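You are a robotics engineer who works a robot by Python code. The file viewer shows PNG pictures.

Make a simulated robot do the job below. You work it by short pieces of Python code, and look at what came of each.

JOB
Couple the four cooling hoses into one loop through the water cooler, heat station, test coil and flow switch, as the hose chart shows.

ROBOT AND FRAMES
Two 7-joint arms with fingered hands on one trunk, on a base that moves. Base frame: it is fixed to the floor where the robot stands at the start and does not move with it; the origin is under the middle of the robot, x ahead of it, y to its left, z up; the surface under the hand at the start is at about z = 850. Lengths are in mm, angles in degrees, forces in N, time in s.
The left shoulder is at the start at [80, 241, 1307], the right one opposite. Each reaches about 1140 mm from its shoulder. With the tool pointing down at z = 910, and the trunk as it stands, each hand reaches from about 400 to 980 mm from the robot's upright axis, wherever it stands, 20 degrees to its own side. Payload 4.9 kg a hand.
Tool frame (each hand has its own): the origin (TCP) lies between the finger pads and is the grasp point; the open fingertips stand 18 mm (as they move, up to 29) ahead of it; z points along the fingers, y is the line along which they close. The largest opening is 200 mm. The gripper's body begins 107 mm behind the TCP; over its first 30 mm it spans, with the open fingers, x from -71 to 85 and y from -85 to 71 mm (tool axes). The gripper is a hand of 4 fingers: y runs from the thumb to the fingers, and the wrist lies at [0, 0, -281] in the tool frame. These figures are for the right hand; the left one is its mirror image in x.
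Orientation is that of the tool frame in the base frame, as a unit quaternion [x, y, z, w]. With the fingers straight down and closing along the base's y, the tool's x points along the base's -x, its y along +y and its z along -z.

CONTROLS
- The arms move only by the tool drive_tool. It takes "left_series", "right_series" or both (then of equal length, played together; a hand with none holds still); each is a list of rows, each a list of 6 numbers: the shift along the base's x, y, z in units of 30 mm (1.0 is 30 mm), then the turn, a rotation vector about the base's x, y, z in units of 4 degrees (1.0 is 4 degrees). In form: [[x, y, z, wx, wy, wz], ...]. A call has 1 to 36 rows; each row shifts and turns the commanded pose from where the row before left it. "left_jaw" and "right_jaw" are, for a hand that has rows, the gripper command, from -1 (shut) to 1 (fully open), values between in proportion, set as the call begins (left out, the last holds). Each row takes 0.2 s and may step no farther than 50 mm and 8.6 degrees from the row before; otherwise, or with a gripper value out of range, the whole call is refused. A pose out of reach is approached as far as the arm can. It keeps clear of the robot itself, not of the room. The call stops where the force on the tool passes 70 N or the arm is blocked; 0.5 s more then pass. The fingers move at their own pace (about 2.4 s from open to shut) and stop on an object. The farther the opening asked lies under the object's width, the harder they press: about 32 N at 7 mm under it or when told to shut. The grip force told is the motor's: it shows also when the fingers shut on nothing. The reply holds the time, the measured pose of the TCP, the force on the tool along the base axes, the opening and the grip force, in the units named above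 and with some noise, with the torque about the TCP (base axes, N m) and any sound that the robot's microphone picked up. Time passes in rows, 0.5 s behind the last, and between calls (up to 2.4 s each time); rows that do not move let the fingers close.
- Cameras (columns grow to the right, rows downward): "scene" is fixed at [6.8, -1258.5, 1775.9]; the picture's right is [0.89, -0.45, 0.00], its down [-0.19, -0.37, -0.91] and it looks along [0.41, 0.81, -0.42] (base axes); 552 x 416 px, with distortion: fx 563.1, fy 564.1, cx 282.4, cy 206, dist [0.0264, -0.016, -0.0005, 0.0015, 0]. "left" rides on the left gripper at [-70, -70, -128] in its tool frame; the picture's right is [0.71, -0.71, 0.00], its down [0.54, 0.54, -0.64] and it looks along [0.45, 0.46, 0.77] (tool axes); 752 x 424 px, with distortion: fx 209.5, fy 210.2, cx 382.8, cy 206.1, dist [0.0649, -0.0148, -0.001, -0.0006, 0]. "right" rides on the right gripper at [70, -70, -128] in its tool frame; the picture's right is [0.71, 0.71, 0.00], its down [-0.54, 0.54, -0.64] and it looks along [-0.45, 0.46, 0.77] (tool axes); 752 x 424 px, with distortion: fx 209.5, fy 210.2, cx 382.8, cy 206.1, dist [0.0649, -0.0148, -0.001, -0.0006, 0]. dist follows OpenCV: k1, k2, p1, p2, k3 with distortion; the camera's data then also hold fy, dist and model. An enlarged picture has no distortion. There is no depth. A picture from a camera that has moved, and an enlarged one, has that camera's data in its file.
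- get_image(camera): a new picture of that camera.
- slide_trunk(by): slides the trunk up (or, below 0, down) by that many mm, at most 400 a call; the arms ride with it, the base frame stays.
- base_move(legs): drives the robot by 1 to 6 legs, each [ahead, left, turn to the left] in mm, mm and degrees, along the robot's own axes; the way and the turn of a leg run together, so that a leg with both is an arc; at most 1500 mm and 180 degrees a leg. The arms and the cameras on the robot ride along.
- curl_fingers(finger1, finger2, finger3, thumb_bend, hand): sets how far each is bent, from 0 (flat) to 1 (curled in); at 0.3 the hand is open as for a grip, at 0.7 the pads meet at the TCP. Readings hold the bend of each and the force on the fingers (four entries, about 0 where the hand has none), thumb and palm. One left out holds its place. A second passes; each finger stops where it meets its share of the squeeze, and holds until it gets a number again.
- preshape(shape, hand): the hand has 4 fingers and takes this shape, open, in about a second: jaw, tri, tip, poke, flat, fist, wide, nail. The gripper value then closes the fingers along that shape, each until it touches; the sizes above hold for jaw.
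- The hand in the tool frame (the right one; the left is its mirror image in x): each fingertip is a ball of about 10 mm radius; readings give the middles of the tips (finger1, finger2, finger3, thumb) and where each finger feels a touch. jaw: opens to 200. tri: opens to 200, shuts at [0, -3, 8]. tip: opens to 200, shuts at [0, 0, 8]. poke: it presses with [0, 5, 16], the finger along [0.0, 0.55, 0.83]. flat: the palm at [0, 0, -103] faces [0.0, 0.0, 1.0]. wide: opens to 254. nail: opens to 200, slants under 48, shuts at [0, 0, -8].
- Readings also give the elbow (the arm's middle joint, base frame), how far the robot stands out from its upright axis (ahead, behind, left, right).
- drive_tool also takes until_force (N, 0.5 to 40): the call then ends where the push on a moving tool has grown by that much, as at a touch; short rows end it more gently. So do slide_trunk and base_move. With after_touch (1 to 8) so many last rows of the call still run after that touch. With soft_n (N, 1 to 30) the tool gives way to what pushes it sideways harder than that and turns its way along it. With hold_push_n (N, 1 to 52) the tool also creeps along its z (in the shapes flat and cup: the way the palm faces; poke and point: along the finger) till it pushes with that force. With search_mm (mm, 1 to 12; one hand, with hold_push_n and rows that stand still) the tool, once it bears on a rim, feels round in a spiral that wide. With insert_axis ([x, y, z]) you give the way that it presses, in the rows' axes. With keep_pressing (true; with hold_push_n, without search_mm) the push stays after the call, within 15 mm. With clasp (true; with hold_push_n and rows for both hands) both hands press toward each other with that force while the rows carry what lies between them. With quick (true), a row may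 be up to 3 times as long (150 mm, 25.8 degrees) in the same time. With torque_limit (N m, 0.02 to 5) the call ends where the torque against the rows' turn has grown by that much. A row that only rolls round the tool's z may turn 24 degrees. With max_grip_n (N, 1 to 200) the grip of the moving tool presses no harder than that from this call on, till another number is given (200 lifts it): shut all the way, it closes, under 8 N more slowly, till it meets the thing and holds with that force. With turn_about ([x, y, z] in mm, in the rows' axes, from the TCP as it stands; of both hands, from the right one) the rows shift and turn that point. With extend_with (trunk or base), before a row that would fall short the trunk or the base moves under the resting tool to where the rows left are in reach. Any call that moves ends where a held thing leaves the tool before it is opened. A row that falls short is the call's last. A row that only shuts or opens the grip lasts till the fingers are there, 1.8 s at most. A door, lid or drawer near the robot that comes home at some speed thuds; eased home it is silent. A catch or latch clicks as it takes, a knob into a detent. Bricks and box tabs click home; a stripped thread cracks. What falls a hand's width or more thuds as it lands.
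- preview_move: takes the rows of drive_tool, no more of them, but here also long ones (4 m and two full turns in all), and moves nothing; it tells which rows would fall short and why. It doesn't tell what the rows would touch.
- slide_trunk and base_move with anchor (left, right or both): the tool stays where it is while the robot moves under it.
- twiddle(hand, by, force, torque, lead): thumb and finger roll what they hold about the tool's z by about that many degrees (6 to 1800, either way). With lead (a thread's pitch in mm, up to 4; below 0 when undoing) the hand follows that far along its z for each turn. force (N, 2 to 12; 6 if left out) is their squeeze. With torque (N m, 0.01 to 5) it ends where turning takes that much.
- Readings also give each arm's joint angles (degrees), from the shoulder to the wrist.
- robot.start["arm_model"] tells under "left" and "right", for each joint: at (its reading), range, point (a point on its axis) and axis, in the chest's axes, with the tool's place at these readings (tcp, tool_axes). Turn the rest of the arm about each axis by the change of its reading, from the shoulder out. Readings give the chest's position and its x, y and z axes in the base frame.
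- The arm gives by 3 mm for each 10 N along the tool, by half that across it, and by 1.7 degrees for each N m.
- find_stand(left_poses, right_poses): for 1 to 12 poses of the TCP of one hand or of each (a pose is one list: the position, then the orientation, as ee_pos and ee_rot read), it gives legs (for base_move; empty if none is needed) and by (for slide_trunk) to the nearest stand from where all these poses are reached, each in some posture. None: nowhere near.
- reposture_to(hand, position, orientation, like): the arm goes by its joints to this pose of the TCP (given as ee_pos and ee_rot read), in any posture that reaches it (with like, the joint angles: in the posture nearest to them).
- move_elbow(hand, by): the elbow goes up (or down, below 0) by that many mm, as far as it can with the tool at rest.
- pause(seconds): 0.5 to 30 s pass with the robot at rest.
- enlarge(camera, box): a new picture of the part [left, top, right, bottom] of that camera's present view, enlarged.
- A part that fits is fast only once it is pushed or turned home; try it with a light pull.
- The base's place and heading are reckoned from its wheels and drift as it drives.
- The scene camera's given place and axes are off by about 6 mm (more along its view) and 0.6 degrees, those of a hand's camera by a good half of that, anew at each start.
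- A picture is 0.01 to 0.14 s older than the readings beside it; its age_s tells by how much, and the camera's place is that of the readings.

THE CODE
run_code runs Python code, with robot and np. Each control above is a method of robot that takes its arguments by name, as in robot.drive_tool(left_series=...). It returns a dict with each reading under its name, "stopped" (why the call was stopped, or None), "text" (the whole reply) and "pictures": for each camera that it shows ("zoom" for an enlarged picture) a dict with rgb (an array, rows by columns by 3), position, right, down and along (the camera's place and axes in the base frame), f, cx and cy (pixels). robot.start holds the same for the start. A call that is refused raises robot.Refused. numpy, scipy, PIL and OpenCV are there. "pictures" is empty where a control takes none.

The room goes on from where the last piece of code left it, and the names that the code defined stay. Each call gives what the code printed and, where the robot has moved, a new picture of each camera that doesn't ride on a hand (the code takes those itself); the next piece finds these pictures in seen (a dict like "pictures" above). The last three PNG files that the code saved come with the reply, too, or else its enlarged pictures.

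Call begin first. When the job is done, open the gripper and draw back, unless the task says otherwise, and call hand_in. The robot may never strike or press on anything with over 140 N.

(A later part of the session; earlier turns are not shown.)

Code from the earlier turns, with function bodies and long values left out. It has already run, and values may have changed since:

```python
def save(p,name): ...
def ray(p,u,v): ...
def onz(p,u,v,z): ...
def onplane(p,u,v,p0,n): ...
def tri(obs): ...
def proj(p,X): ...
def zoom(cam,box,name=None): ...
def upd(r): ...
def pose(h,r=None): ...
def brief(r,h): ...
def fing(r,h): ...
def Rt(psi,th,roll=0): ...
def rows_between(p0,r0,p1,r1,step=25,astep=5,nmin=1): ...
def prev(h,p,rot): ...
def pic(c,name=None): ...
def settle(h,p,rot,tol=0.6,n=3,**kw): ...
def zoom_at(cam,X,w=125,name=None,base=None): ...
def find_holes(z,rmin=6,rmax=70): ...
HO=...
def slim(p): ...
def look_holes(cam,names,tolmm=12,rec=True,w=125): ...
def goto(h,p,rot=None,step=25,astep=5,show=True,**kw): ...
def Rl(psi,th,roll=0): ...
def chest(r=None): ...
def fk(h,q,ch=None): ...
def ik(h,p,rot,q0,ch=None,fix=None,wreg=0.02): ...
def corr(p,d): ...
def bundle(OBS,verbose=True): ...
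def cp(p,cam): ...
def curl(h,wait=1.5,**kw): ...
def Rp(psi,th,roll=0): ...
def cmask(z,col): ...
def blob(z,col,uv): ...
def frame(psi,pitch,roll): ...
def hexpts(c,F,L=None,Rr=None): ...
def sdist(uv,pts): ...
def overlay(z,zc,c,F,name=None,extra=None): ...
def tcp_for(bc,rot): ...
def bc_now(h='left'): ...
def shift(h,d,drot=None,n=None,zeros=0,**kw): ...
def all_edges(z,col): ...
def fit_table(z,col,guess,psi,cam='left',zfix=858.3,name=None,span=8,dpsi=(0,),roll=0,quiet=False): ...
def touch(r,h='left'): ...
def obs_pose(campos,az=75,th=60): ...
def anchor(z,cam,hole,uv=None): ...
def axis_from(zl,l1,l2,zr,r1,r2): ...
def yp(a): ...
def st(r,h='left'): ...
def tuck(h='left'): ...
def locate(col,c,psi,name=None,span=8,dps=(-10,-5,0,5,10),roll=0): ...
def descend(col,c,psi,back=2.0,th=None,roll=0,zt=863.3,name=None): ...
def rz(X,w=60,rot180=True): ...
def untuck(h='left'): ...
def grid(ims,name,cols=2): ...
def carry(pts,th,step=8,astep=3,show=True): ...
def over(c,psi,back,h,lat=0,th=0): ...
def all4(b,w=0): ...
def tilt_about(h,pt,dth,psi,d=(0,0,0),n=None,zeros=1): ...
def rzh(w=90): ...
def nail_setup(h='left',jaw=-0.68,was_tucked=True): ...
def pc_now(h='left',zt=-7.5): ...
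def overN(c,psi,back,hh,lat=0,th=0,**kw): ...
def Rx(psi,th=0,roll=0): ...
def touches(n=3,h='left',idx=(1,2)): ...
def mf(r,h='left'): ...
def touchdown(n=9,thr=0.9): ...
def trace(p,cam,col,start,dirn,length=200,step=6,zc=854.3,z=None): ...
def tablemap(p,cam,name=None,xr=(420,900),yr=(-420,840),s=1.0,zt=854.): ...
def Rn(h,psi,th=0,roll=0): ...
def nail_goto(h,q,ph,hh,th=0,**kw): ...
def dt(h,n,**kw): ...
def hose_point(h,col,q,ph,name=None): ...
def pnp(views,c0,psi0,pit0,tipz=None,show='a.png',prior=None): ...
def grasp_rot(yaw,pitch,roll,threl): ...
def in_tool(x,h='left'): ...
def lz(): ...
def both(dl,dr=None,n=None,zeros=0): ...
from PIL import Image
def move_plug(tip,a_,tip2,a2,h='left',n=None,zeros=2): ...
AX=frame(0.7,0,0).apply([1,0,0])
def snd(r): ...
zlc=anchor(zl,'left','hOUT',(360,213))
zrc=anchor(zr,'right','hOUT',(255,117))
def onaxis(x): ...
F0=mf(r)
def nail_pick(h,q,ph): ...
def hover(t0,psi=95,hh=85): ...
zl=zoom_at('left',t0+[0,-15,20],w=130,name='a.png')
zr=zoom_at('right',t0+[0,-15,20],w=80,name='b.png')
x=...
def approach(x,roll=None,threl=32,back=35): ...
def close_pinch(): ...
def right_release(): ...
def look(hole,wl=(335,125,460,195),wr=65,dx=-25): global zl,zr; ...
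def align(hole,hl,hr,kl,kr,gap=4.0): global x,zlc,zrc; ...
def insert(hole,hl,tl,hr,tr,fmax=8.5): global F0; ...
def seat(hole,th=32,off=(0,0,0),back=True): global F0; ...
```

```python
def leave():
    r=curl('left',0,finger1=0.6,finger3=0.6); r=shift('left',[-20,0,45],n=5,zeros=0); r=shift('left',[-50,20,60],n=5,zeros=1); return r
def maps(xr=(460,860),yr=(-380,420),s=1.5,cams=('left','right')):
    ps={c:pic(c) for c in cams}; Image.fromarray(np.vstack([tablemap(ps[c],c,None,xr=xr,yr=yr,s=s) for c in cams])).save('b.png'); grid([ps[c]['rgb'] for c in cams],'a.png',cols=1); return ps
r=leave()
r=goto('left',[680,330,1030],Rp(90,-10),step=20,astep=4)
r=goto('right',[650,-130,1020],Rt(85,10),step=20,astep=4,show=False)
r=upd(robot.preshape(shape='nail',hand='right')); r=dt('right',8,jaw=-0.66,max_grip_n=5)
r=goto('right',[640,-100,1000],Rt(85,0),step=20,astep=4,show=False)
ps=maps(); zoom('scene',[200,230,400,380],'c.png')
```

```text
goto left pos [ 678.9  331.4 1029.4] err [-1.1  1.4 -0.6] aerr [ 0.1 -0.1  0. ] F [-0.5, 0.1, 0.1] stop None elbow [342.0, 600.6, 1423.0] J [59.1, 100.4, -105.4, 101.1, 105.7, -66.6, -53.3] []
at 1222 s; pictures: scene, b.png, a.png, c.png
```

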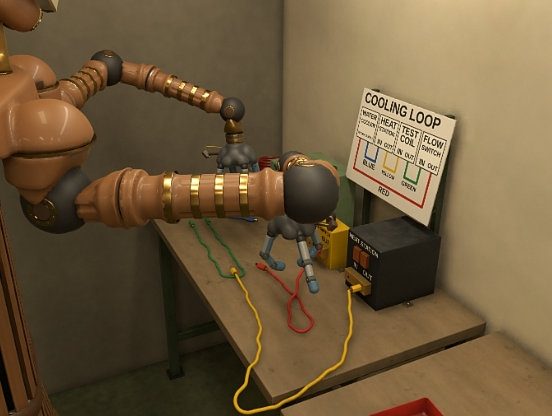

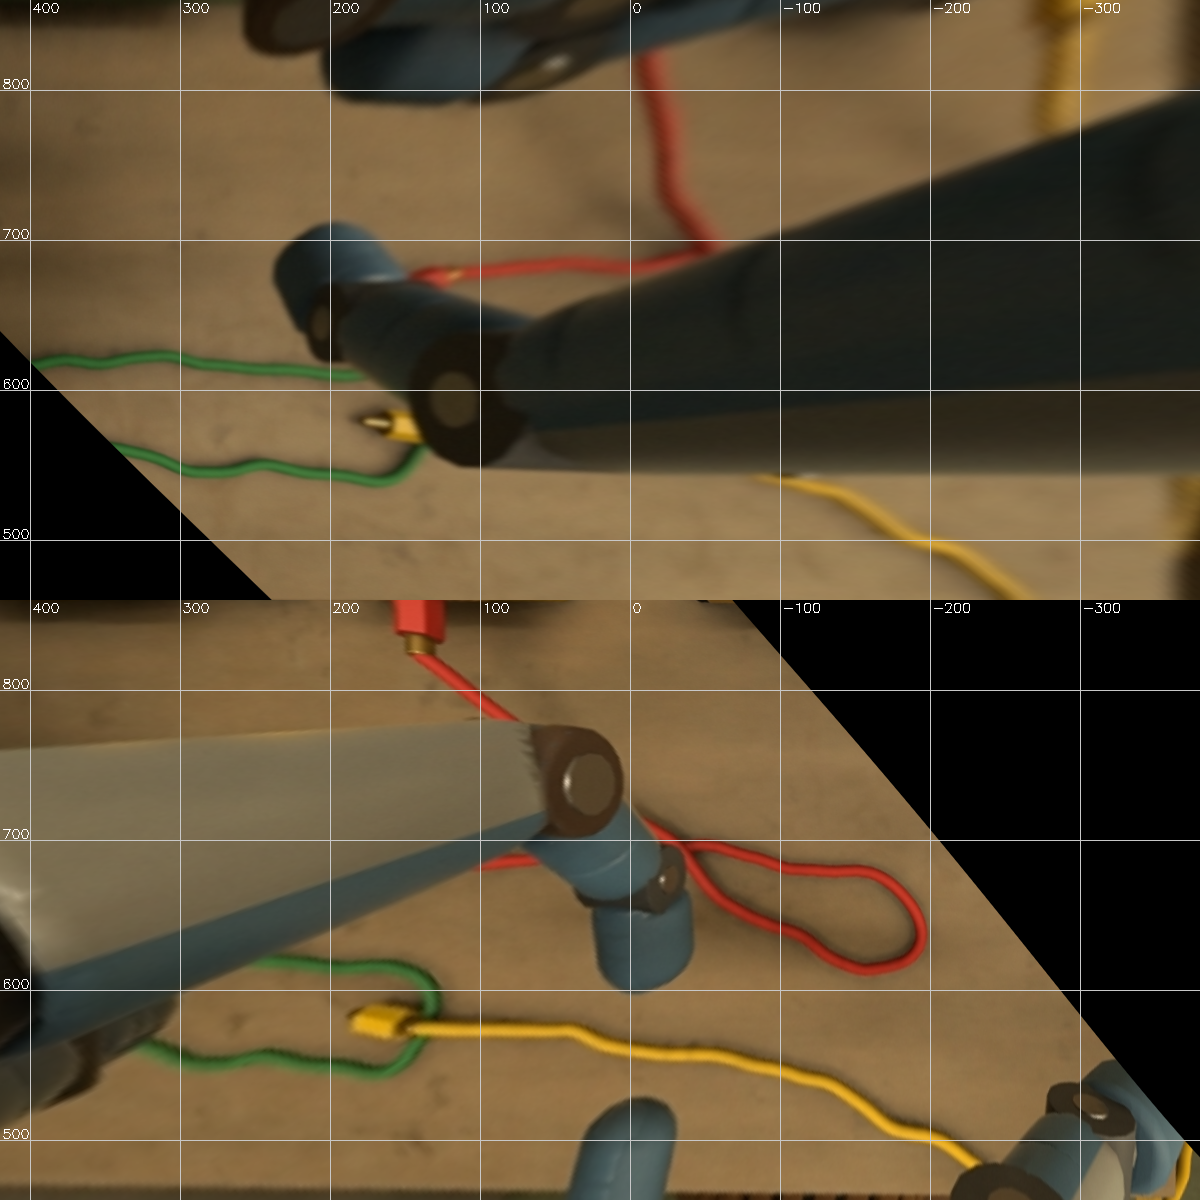

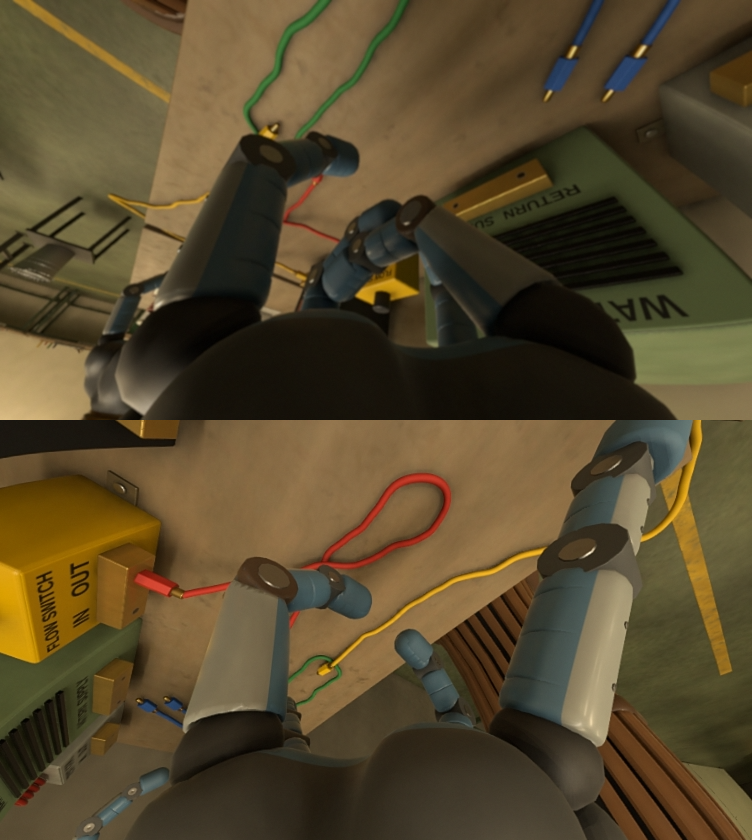

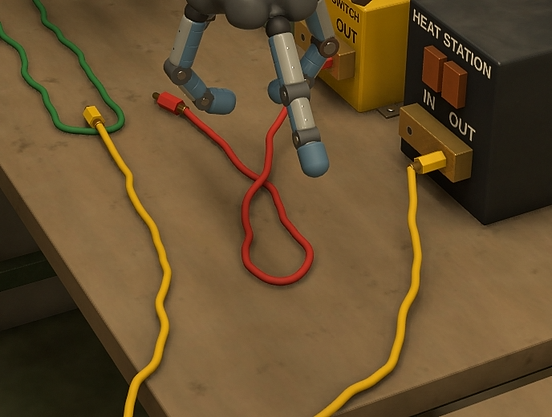

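```python
r=nail_goto('right',[628,-122],80,45); r=upd(robot.pause(seconds=0.5))
q=hose_point('right','red',np.array([630,-122.]),60,name='z.png'); print(q)
r=nail_pick('right',q,80)
r=nail_goto('right',[660,-125],85,75,step=8,astep=2); s1=zoom('scene',[220,240,380,360])
r=nail_goto('right',[725,-130],90,60,step=8,astep=2); s2=zoom('scene',[220,240,380,360])
b=pic('right'); grid([s1['rgb'],s2['rgb'],b['rgb']],'a.png',cols=2)
```

```text
hose [[-8.0, 4.7, 9.2], [-4.0, 4.0, 9.4], [0.0, 3.3, 9.4], [4.0, 2.5, 9.6], [8.0, 2.0, 9.4]]
[ 627.1 -120.4  854.3]
pre [ 627.3 -120.8  866.3] [ 0.4  0.  -0.1]
press [ 627.4 -122.3  861.5] [ 0.3 -0.2  1. ]
press [ 627.1 -122.1  861.2] [ 1.  -1.2  3. ]
t 1233.2 bend [0.12, 0.74, 0.16, 0.64] ff [1.9, 0.0, 3.7, 0.0, 0.0] tips [[135.2, -0.2, -4.4], [1.5, 12.2, -6.8], [-130.0, 0.7, -0.8], [0.0, -11.5, -8.4]] ['right_touch: [[134.5, 0.6, 3.5], -, [-129.3, -0.6, 6.4], -]'] F [0.41, 0.39, 4.1] 
t 1235.2 bend [0.14, 0.74, 0.23, 0.64] ff [0.0, 0.0, 0.0, 0.1, 0.1] tips [[132.0, 0.5, -2.1], [1.0, 12.3, -7.3], [-121.3, -0.1, 4.2], [0.0, -11.5, -8.4]] [] F [0.15, 0.15, 0.12]
at 1239 s; pictures: scene, z.png, a.png
```

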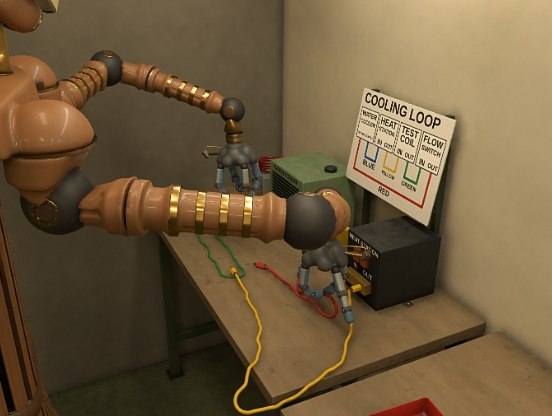

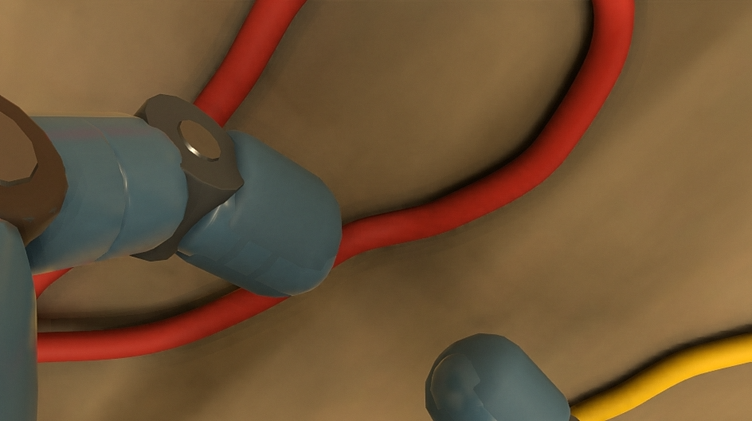

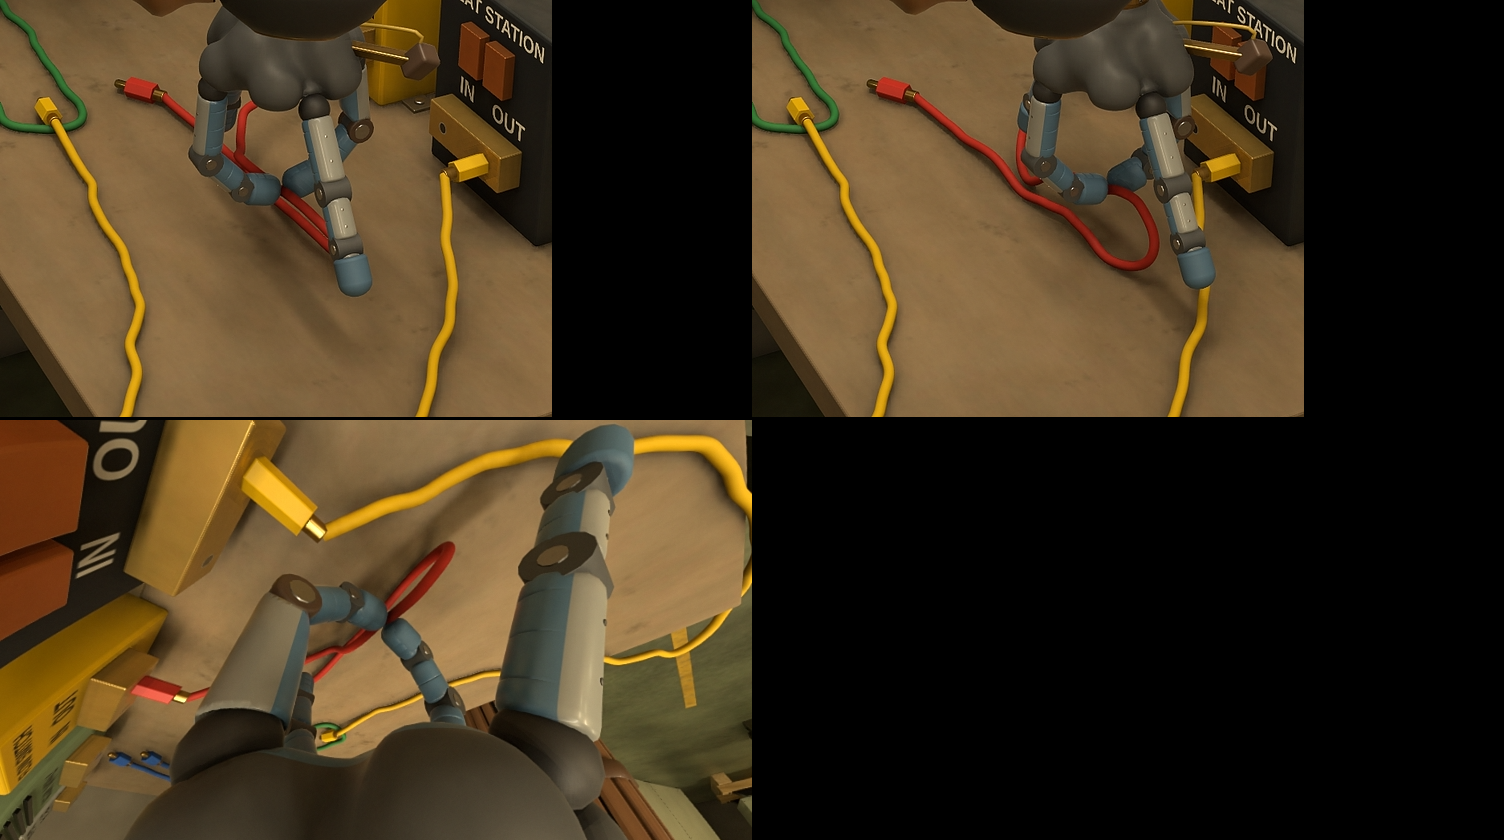

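```python
r=nail_goto('right',[715,-65],95,55,step=8,astep=2)
r=nail_goto('right',[722,-60],100,18,step=6,astep=2,until_force=4); print(r['stopped'])
s1=zoom('scene',[220,220,380,340])
r=dt('right',6,jaw=-0.75); r=shift('right',[-5,0,60],n=5); r=dt('right',3,jaw=-0.66); r=goto('right',[650,-40,990],Rt(85,0),show=False); r=upd(robot.pause(seconds=0.6))
ps=maps(cams=('right',)); zoom('scene',[200,220,400,370],'c.png')
```

```text
goto right pos [720.7 -61.7 860.9] err [-1.3 -1.7  0.4] aerr [ 0.5  0.2 -0.2] F [0.7, -0.7, 1.2] stop stopped in row 7 (right hand): the force on the tool changed by as much as was asked; the commanded pose now lies on the row's line, as far along as the tool got elbow [499.6, -388.9, 1290.1] J [24.4, 83.5, -109.3, 84.8, 85.0, -69.9, -127.4] []
stopped in row 7 (right hand): the force on the tool changed by as much as was asked; the commanded pose now lies on the row's line, as far along as the tool got
at 1251 s; pictures: scene, b.png, a.png, c.png
```

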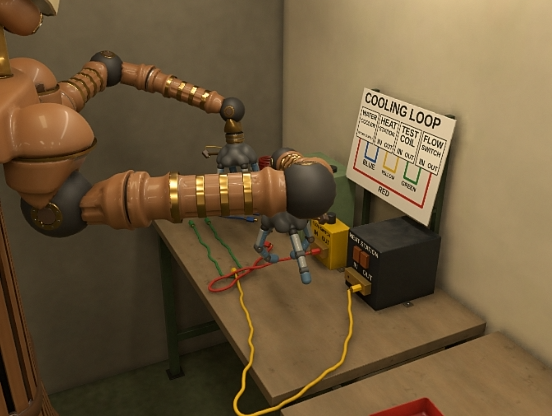

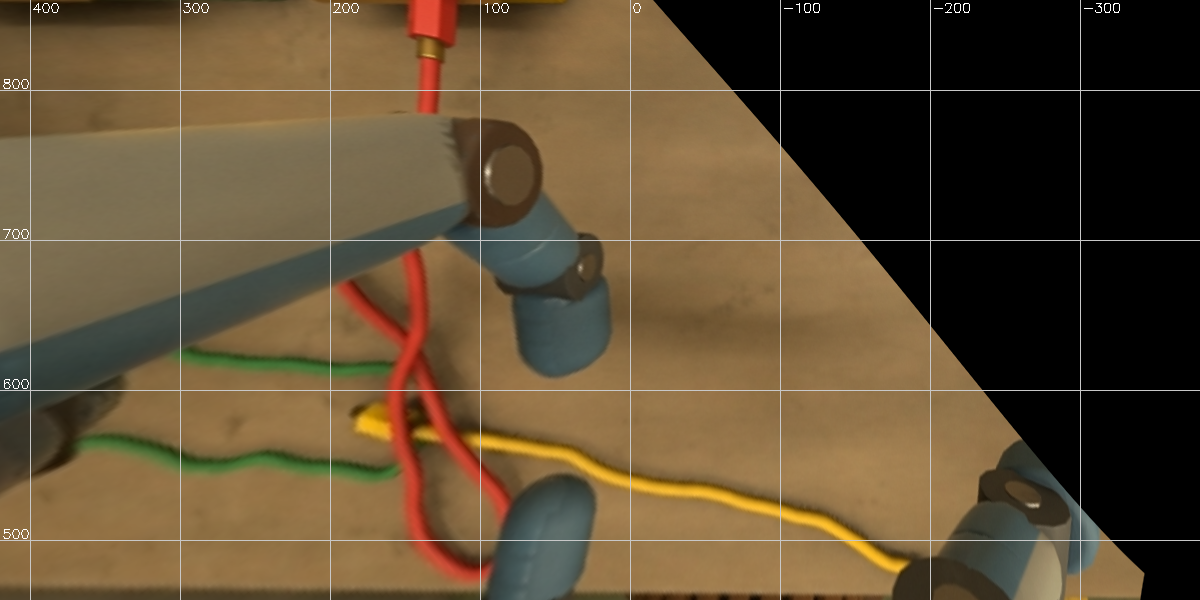

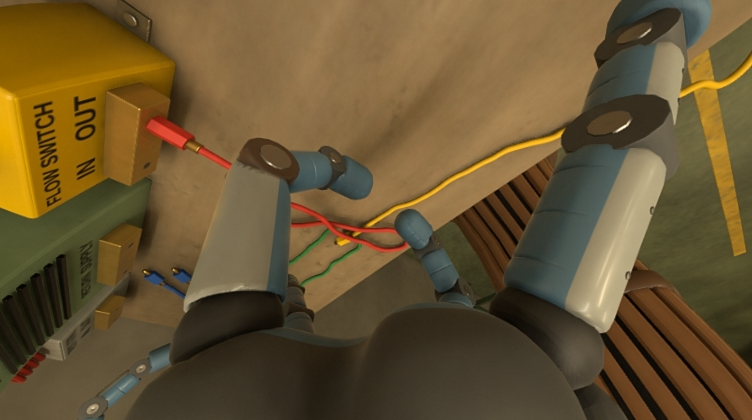

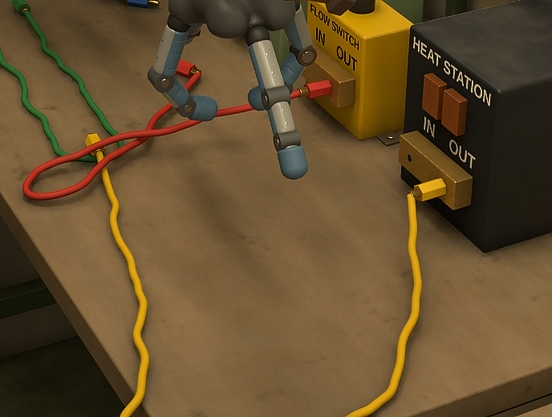

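```python
r=goto('right',[620,-150,1020],Rt(85,0),show=False)
r=goto('left',[690,130,1000],Rp(90,0),show=False); r=upd(robot.pause(seconds=0.6))
ps=maps(xr=(440,860),yr=(-200,500)); zoom('scene',[190,210,350,330],'c.png')
```

```text
at 1255 s; pictures: scene, b.png, a.png, c.png
```

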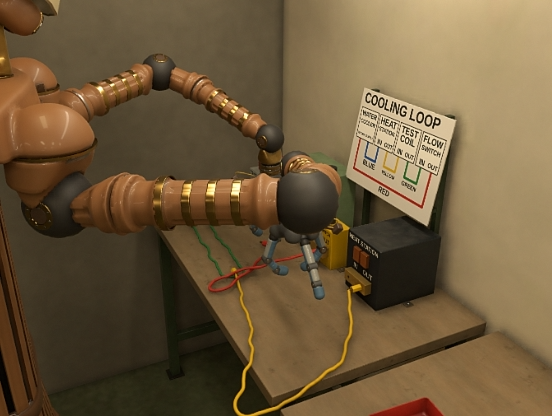

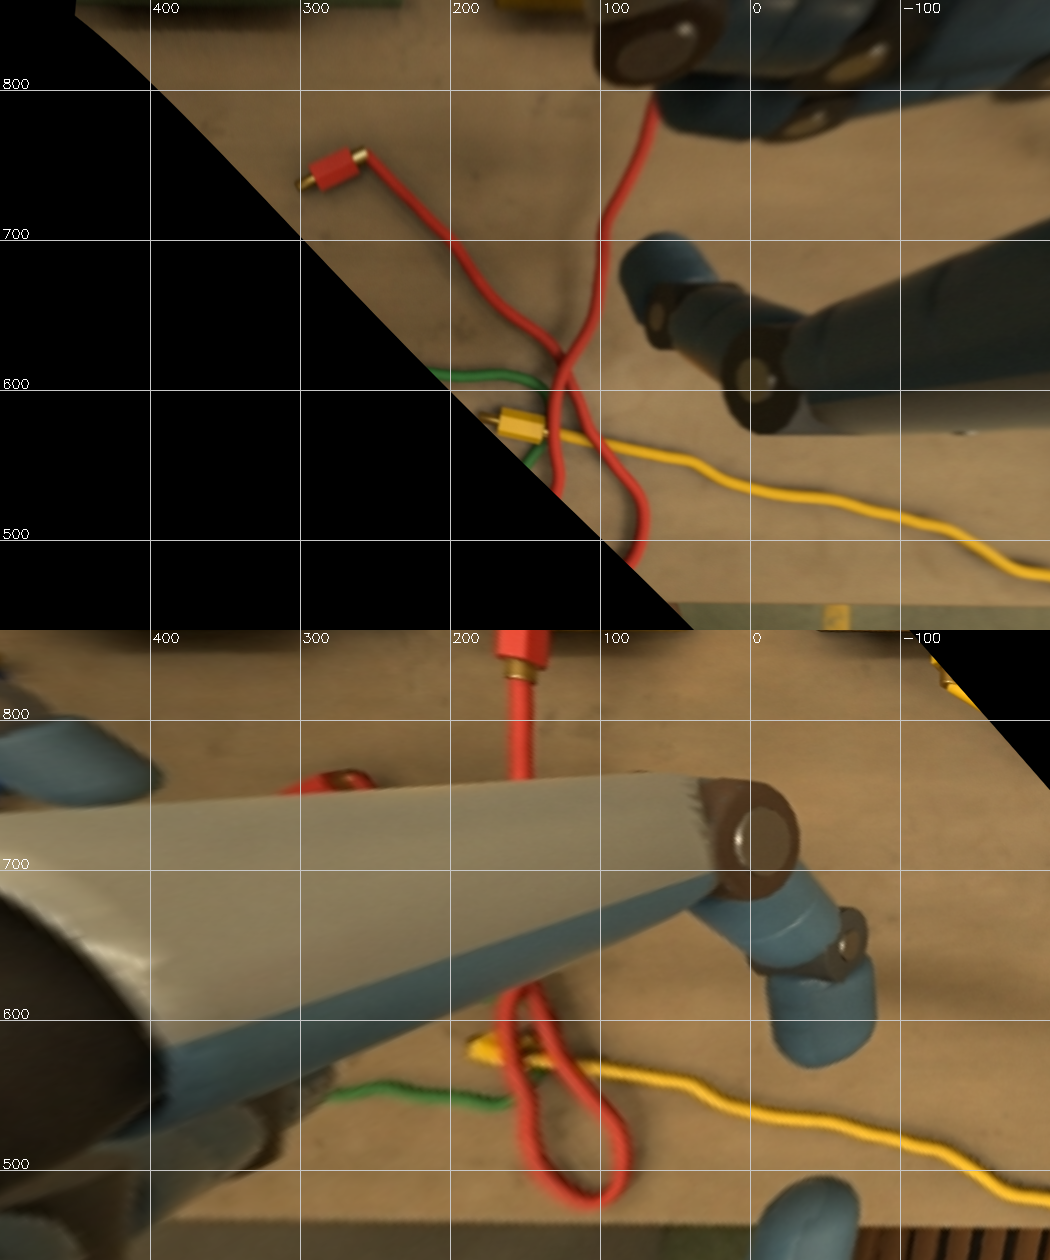

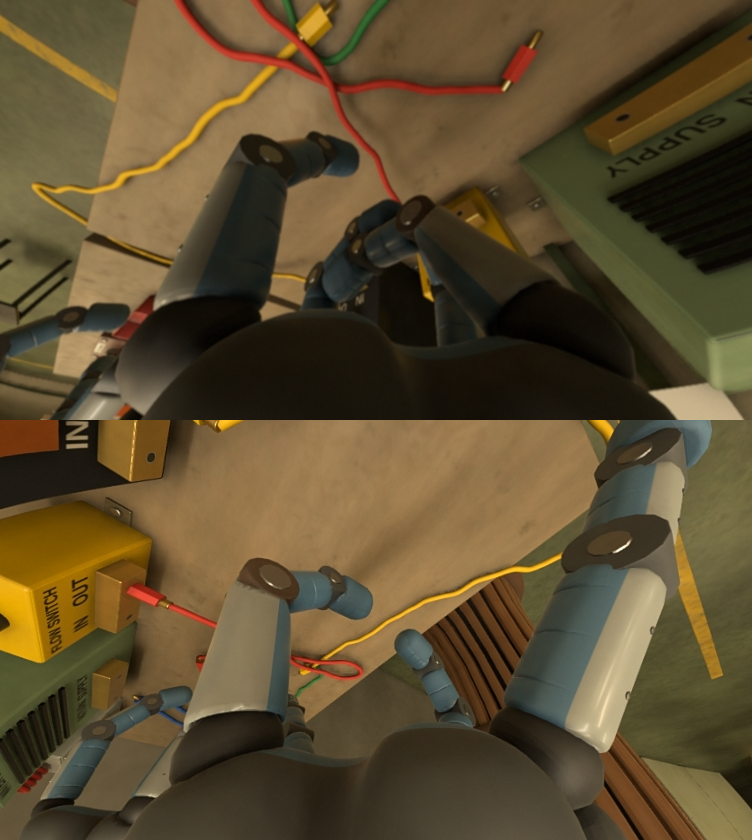

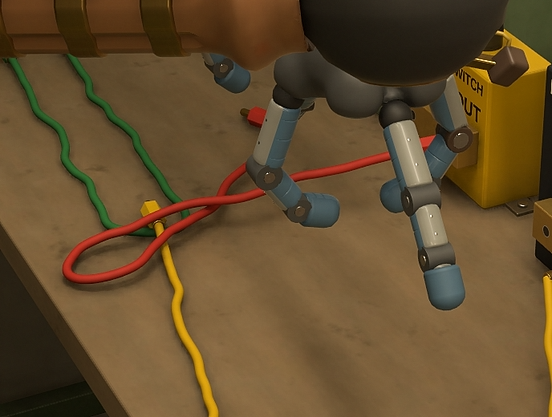

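```python
r=goto('left',[680,330,1050],Rp(90,-5),show=False); r=goto('left',[640,560,1060],Rp(90,-10),show=True)
r=goto('right',[680,150,990],Rt(62,0),show=False)
r=nail_goto('right',[688,192],62,50,step=12); r=upd(robot.pause(seconds=0.5))
q=hose_point('right','red',np.array([690,194.]),48,name='z.png'); print(q)
pic('right','a.png')
```

```text
goto left pos [ 638.6  557.4 1060.9] err [-1.4 -2.6  0.9] aerr [-0.1 -0.4 -0.1] F [0.2, 0.5, -0.2] stop None elbow [227.1, 658.7, 1424.3] J [75.8, 100.4, -102.7, 91.5, 110.3, -74.6, -79.1] []
hose [[-8.0, 7.0, 10.4], [-4.0, 5.7, 10.2], [0.0, 4.6, 10.6], [4.0, 3.5, 10.4], [8.0, 2.5, 10.4]]
[686.6 197.1 854.3]
at 1267 s; pictures: scene, z.png, a.png
```

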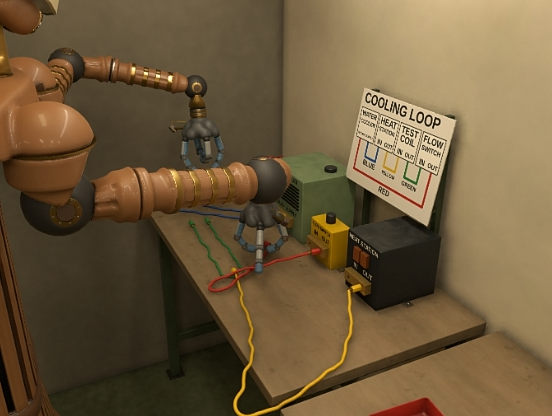

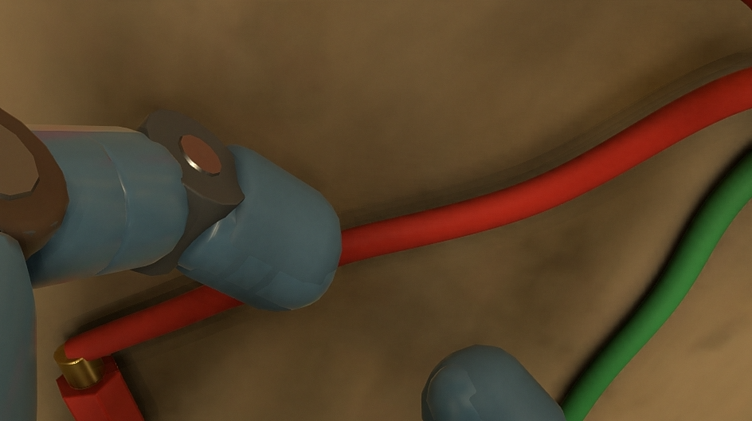

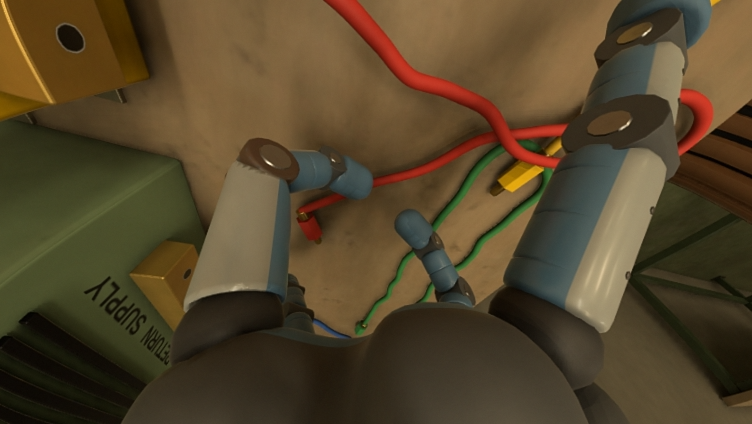

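```python
r=nail_pick('right',np.array([688.,195.]),62)
r=nail_goto('right',[660,250],65,50,step=8,astep=2); s1=zoom('scene',[190,210,350,330])
r=nail_goto('right',[610,320],80,60,step=8,astep=2); s2=zoom('scene',[190,210,350,330]); st(r,'right')
b=pic('right'); grid([s1['rgb'],s2['rgb'],b['rgb']],'a.png',cols=2); print(pose('right')[0])
```

```text
pre [687.  192.4 866.5] [ 0.2  0.1 -0.8]
press [686.9 194.2 858.7] [-0.3 -0.   1.4]
t 1273.5 bend [0.12, 0.73, 0.11, 0.64] ff [2.6, 0.0, 2.6, 0.0, 0.0] tips [[136.2, -0.1, -4.7], [0.5, 13.0, -7.1], [-136.1, 0.2, -4.4], [0.2, -12.1, -7.0]] ['right_touch: [[135.4, 0.5, 2.5], -, [-134.9, -0.3, 4.0], -]'] F [0.06, 0.26, 3.77] 
t 1275.4 bend [0.22, 0.73, 0.16, 0.64] ff [0.0, 0.1, 0.1, 0.1, 0.0] tips [[120.5, 0.7, 3.6], [0.5, 13.0, -7.1], [-128.9, 0.3, 0.1], [0.2, -12.1, -7.0]] [] F [-0.05, -0.17, -0.13] 
t 1281.1 bend [0.22, 0.74, 0.16, 0.64] ff [0.1, 0.0, 0.0, 0.0, 0.1] tips [[121.1, 0.2, 3.5], [0.5, 13.0, -7.1], [-129.2, -0.1, 1.2], [-0.5, -11.3, -7.2]] [] F [-0.1, -0.4, -0.2] 
[611.7 319.5 903.3]
at 1281 s; pictures: scene, a.png
```

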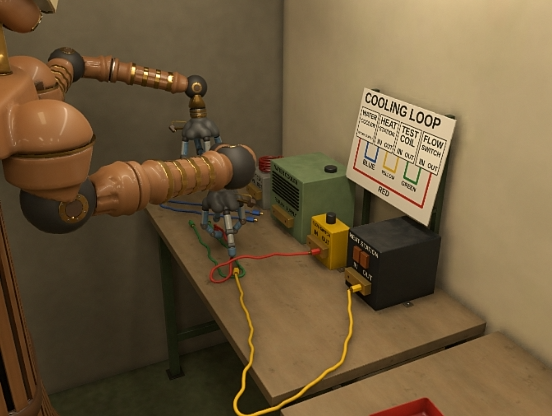

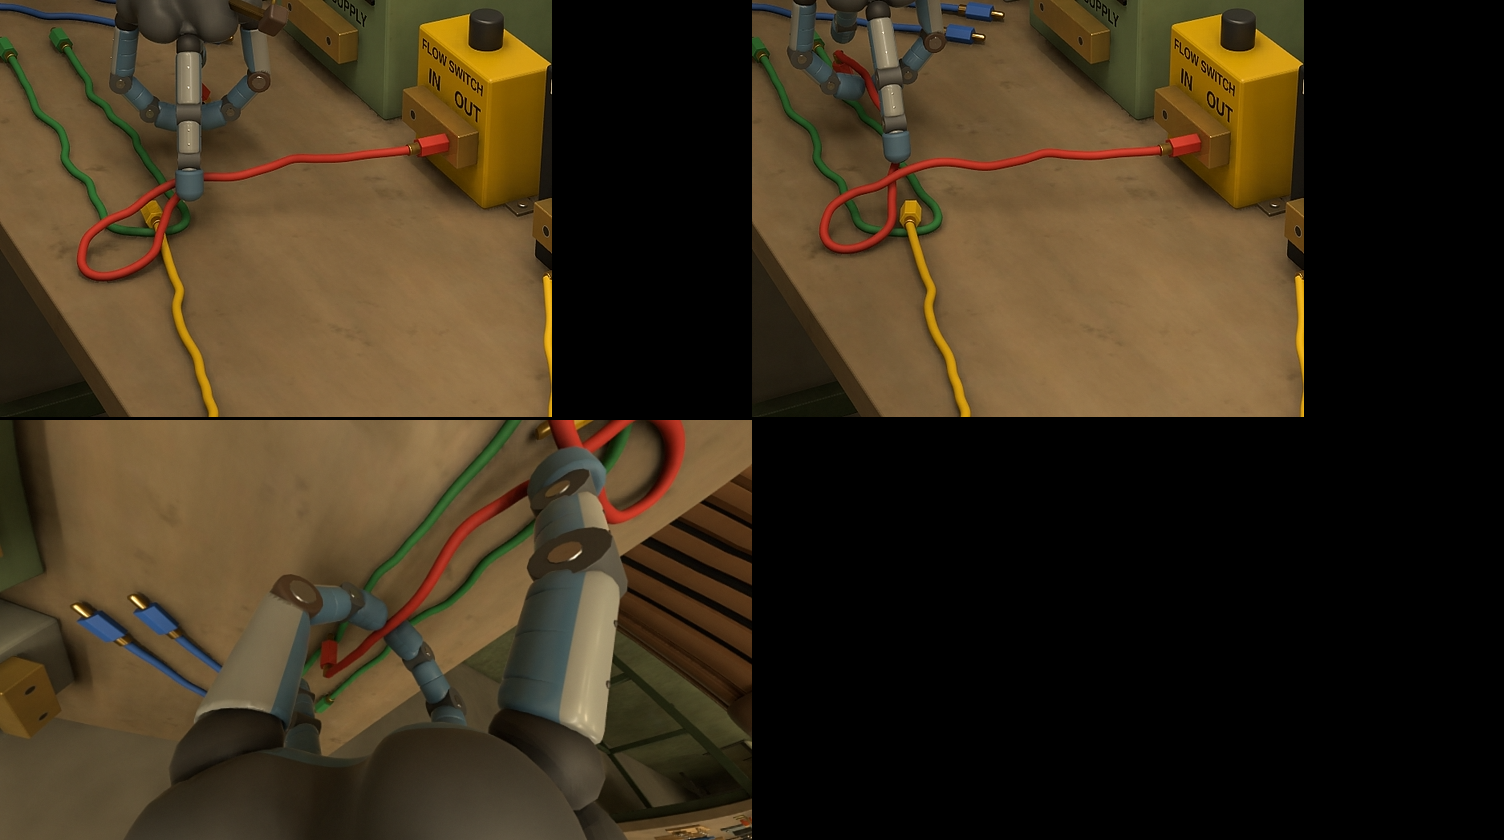

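```python
def lay(h,q,ph):
    r=nail_goto(h,q,ph,22,step=8,astep=2); r=dt(h,6,jaw=-0.66); r=shift(h,[0,0,60],n=4); return r
r=nail_goto('right',[690,325],75,55,step=8,astep=2)
r=lay('right',[695,325],75)
r=goto('right',[660,150,990],Rt(80,0),show=False); r=upd(robot.pause(seconds=0.6))
ps=maps(xr=(440,860),yr=(-100,600)); zoom('scene',[190,210,350,330],'c.png')
```

```text
at 1294 s; pictures: scene, b.png, a.png, c.png
```

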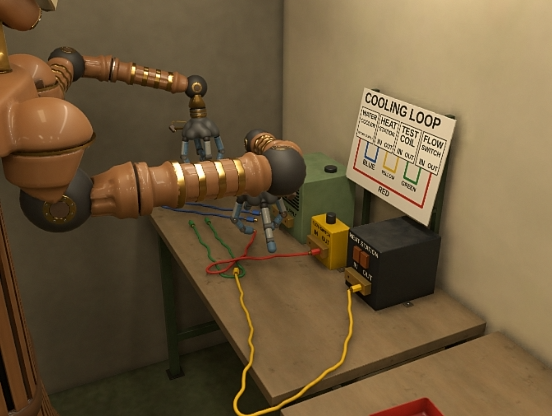

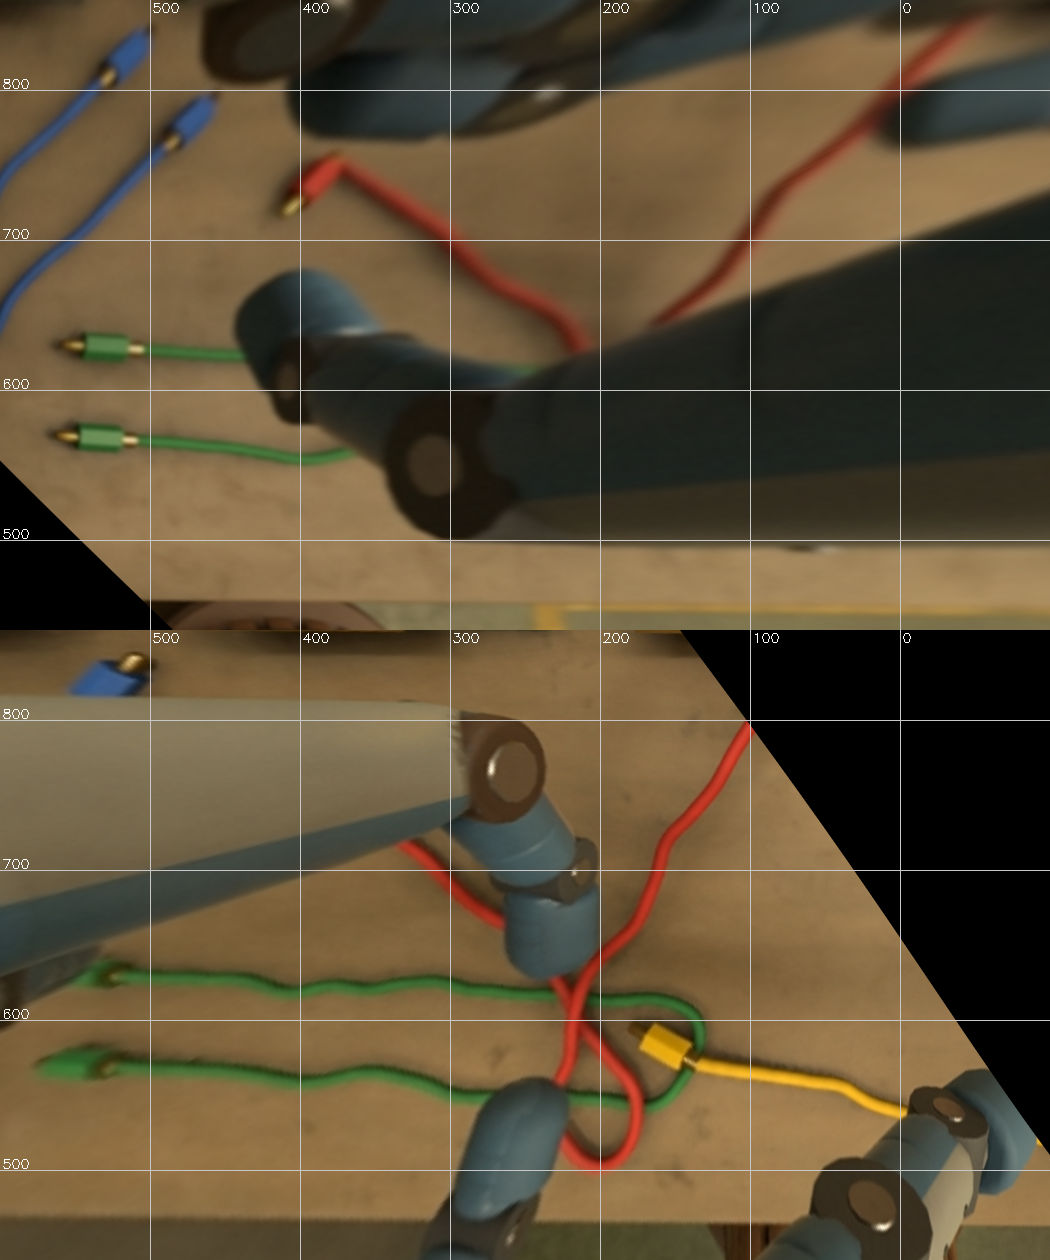

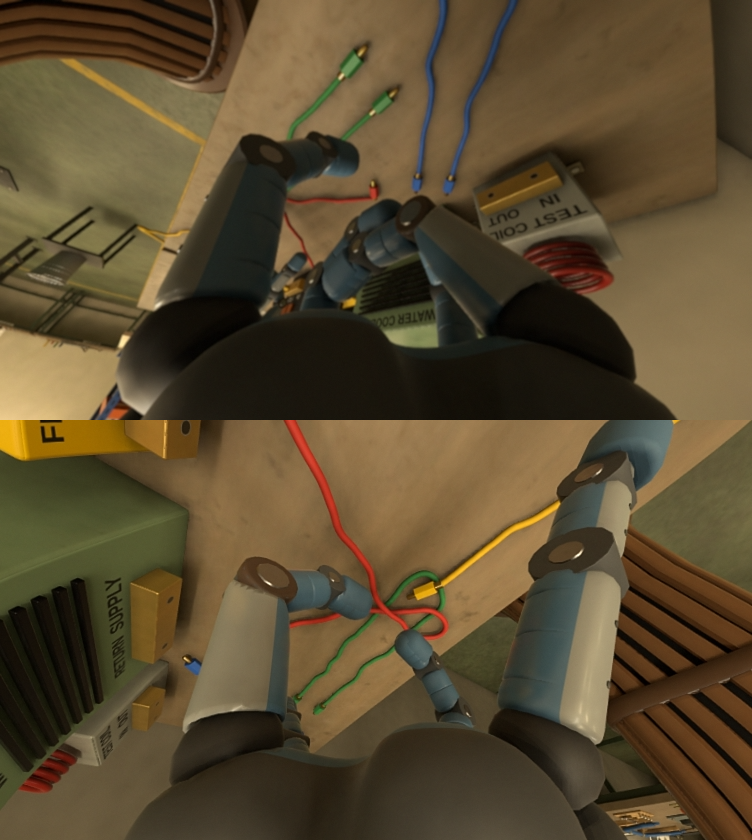

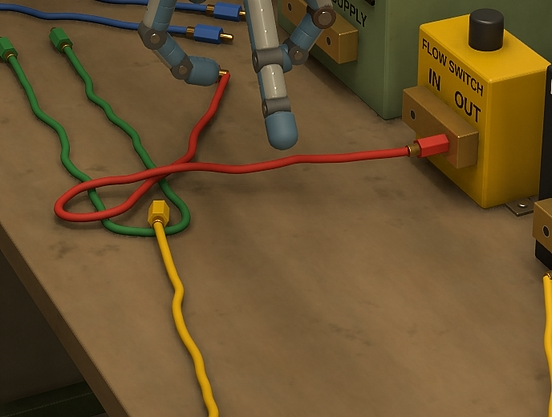

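```python
r=dt('right',3,jaw=-0.74)
r=nail_goto('right',[658,245],78,55,step=12); r=upd(robot.pause(seconds=0.5))
q=hose_point('right','red',np.array([659,246.]),60,name='z.png'); print(q)
pic('right','a.png')
```

```text
hose [[-8.0, 5.7, 10.2], [-4.0, 4.8, 10.0], [0.0, 4.2, 9.8], [4.0, 4.0, 9.5], [8.0, 4.0, 9.5]]
[655.1 248.3 854.3]
at 1299 s; pictures: scene, z.png, a.png
```

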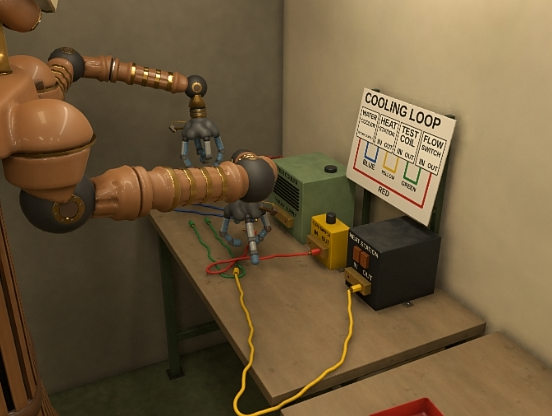

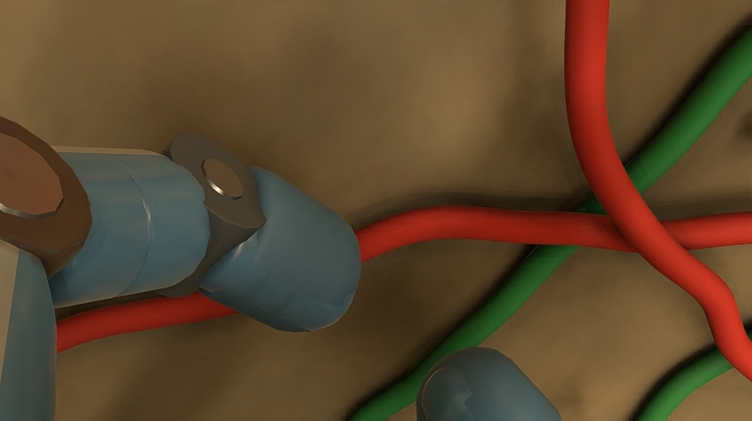

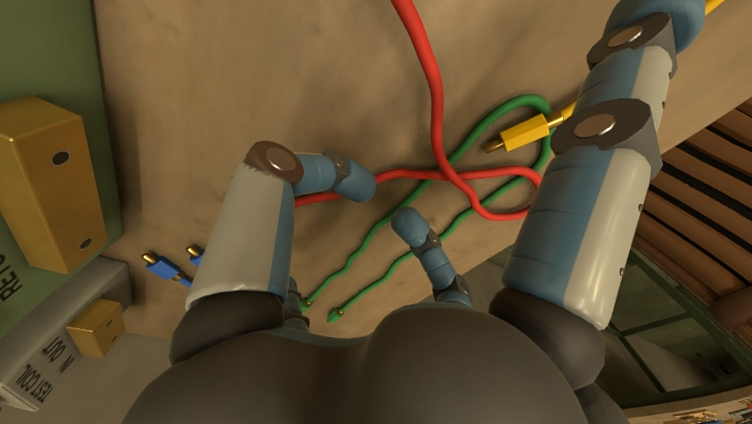

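```python
r=nail_pick('right',np.array([659.,246.]),78)
r=nail_goto('right',[660,215],95,60,10,step=8,astep=2)
r=nail_goto('right',[668,175],105,100,10,step=8,astep=2); r=upd(robot.pause(seconds=1)); st(r,'right')
r=goto('left',[700,440,1000],Rp(95,-10),step=15,astep=4,show=False); r=upd(robot.pause(seconds=0.6))
a=pic('left'); b=pic('right'); grid([a['rgb'],b['rgb']],'a.png',cols=1); zoom('scene',[180,180,340,300],'b.png')
```

```text
pre [658.  246.1 866.4] [ 0.3 -0.  -0.1]
press [657.4 245.7 860.7] [-0.1 -0.2  1.5]
t 1306.2 bend [0.16, 0.72, 0.16, 0.65] ff [3.6, 0.0, 3.8, 0.0, 0.0] tips [[129.9, -0.2, -2.0], [0.6, 16.8, -7.4], [-129.3, 0.0, -0.5], [0.3, -7.2, -8.5]] ['right_touch: [[130.8, 0.3, 6.3], -, [-130.1, 0.1, 7.2], -]'] F [-0.22, 0.65, 4.43] 
t 1308.1 bend [0.23, 0.72, 0.23, 0.65] ff [0.0, 0.1, 0.0, 0.0, 0.1] tips [[121.0, -0.8, 3.6], [0.6, 16.8, -7.4], [-121.5, 0.3, 4.3], [0.3, -7.2, -8.5]] [] F [-0.16, -0.01, -0.28] 
t 1313.7 bend [0.23, 0.72, 0.23, 0.65] ff [0.1, 0.0, 0.1, 0.0, 0.0] tips [[121.0, -0.8, 3.6], [0.6, 16.8, -7.4], [-121.5, 0.3, 4.3], [0.3, -7.2, -8.5]] [] F [-0.25, 0.23, -0.58]
at 1317 s; pictures: scene, a.png, b.png
```

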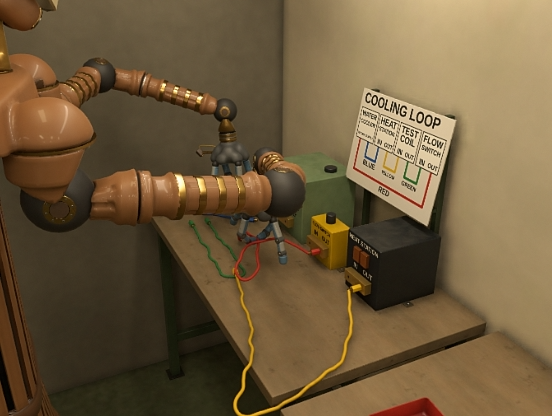

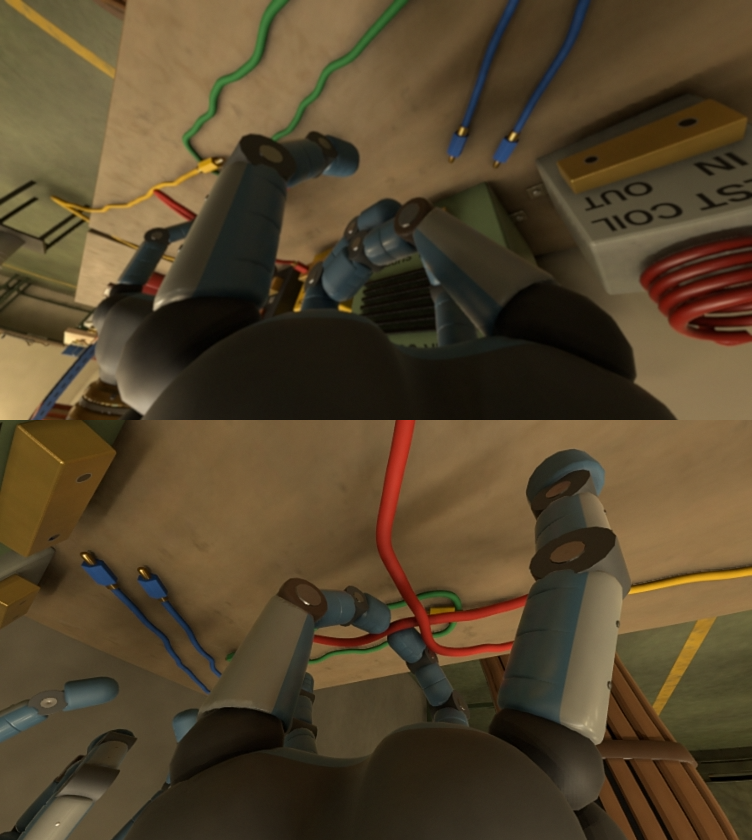

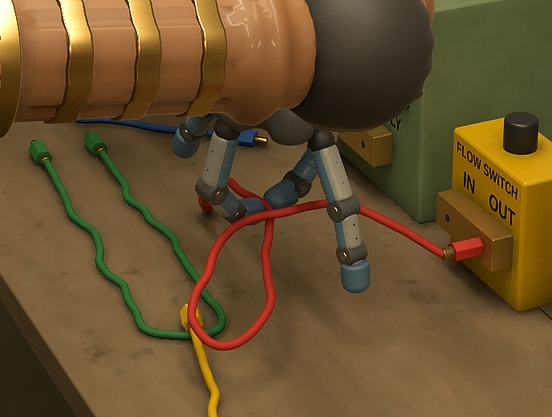

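```python
sc=pic('scene'); t0=onz(sc,180+206*160/552,180+214*120/416,860)+[18,-15,0]; print(t0)
r=hover(np.array([705,365,852.5]),95,100)
a=pic('left','c.png'); zl=zoom('left',[290,70,470,171],'a.png'); zoom('scene',[180,180,340,300],'b.png')
```

```text
[664.  320.1 860. ]
at 1320 s; pictures: scene, c.png, a.png, b.png
```

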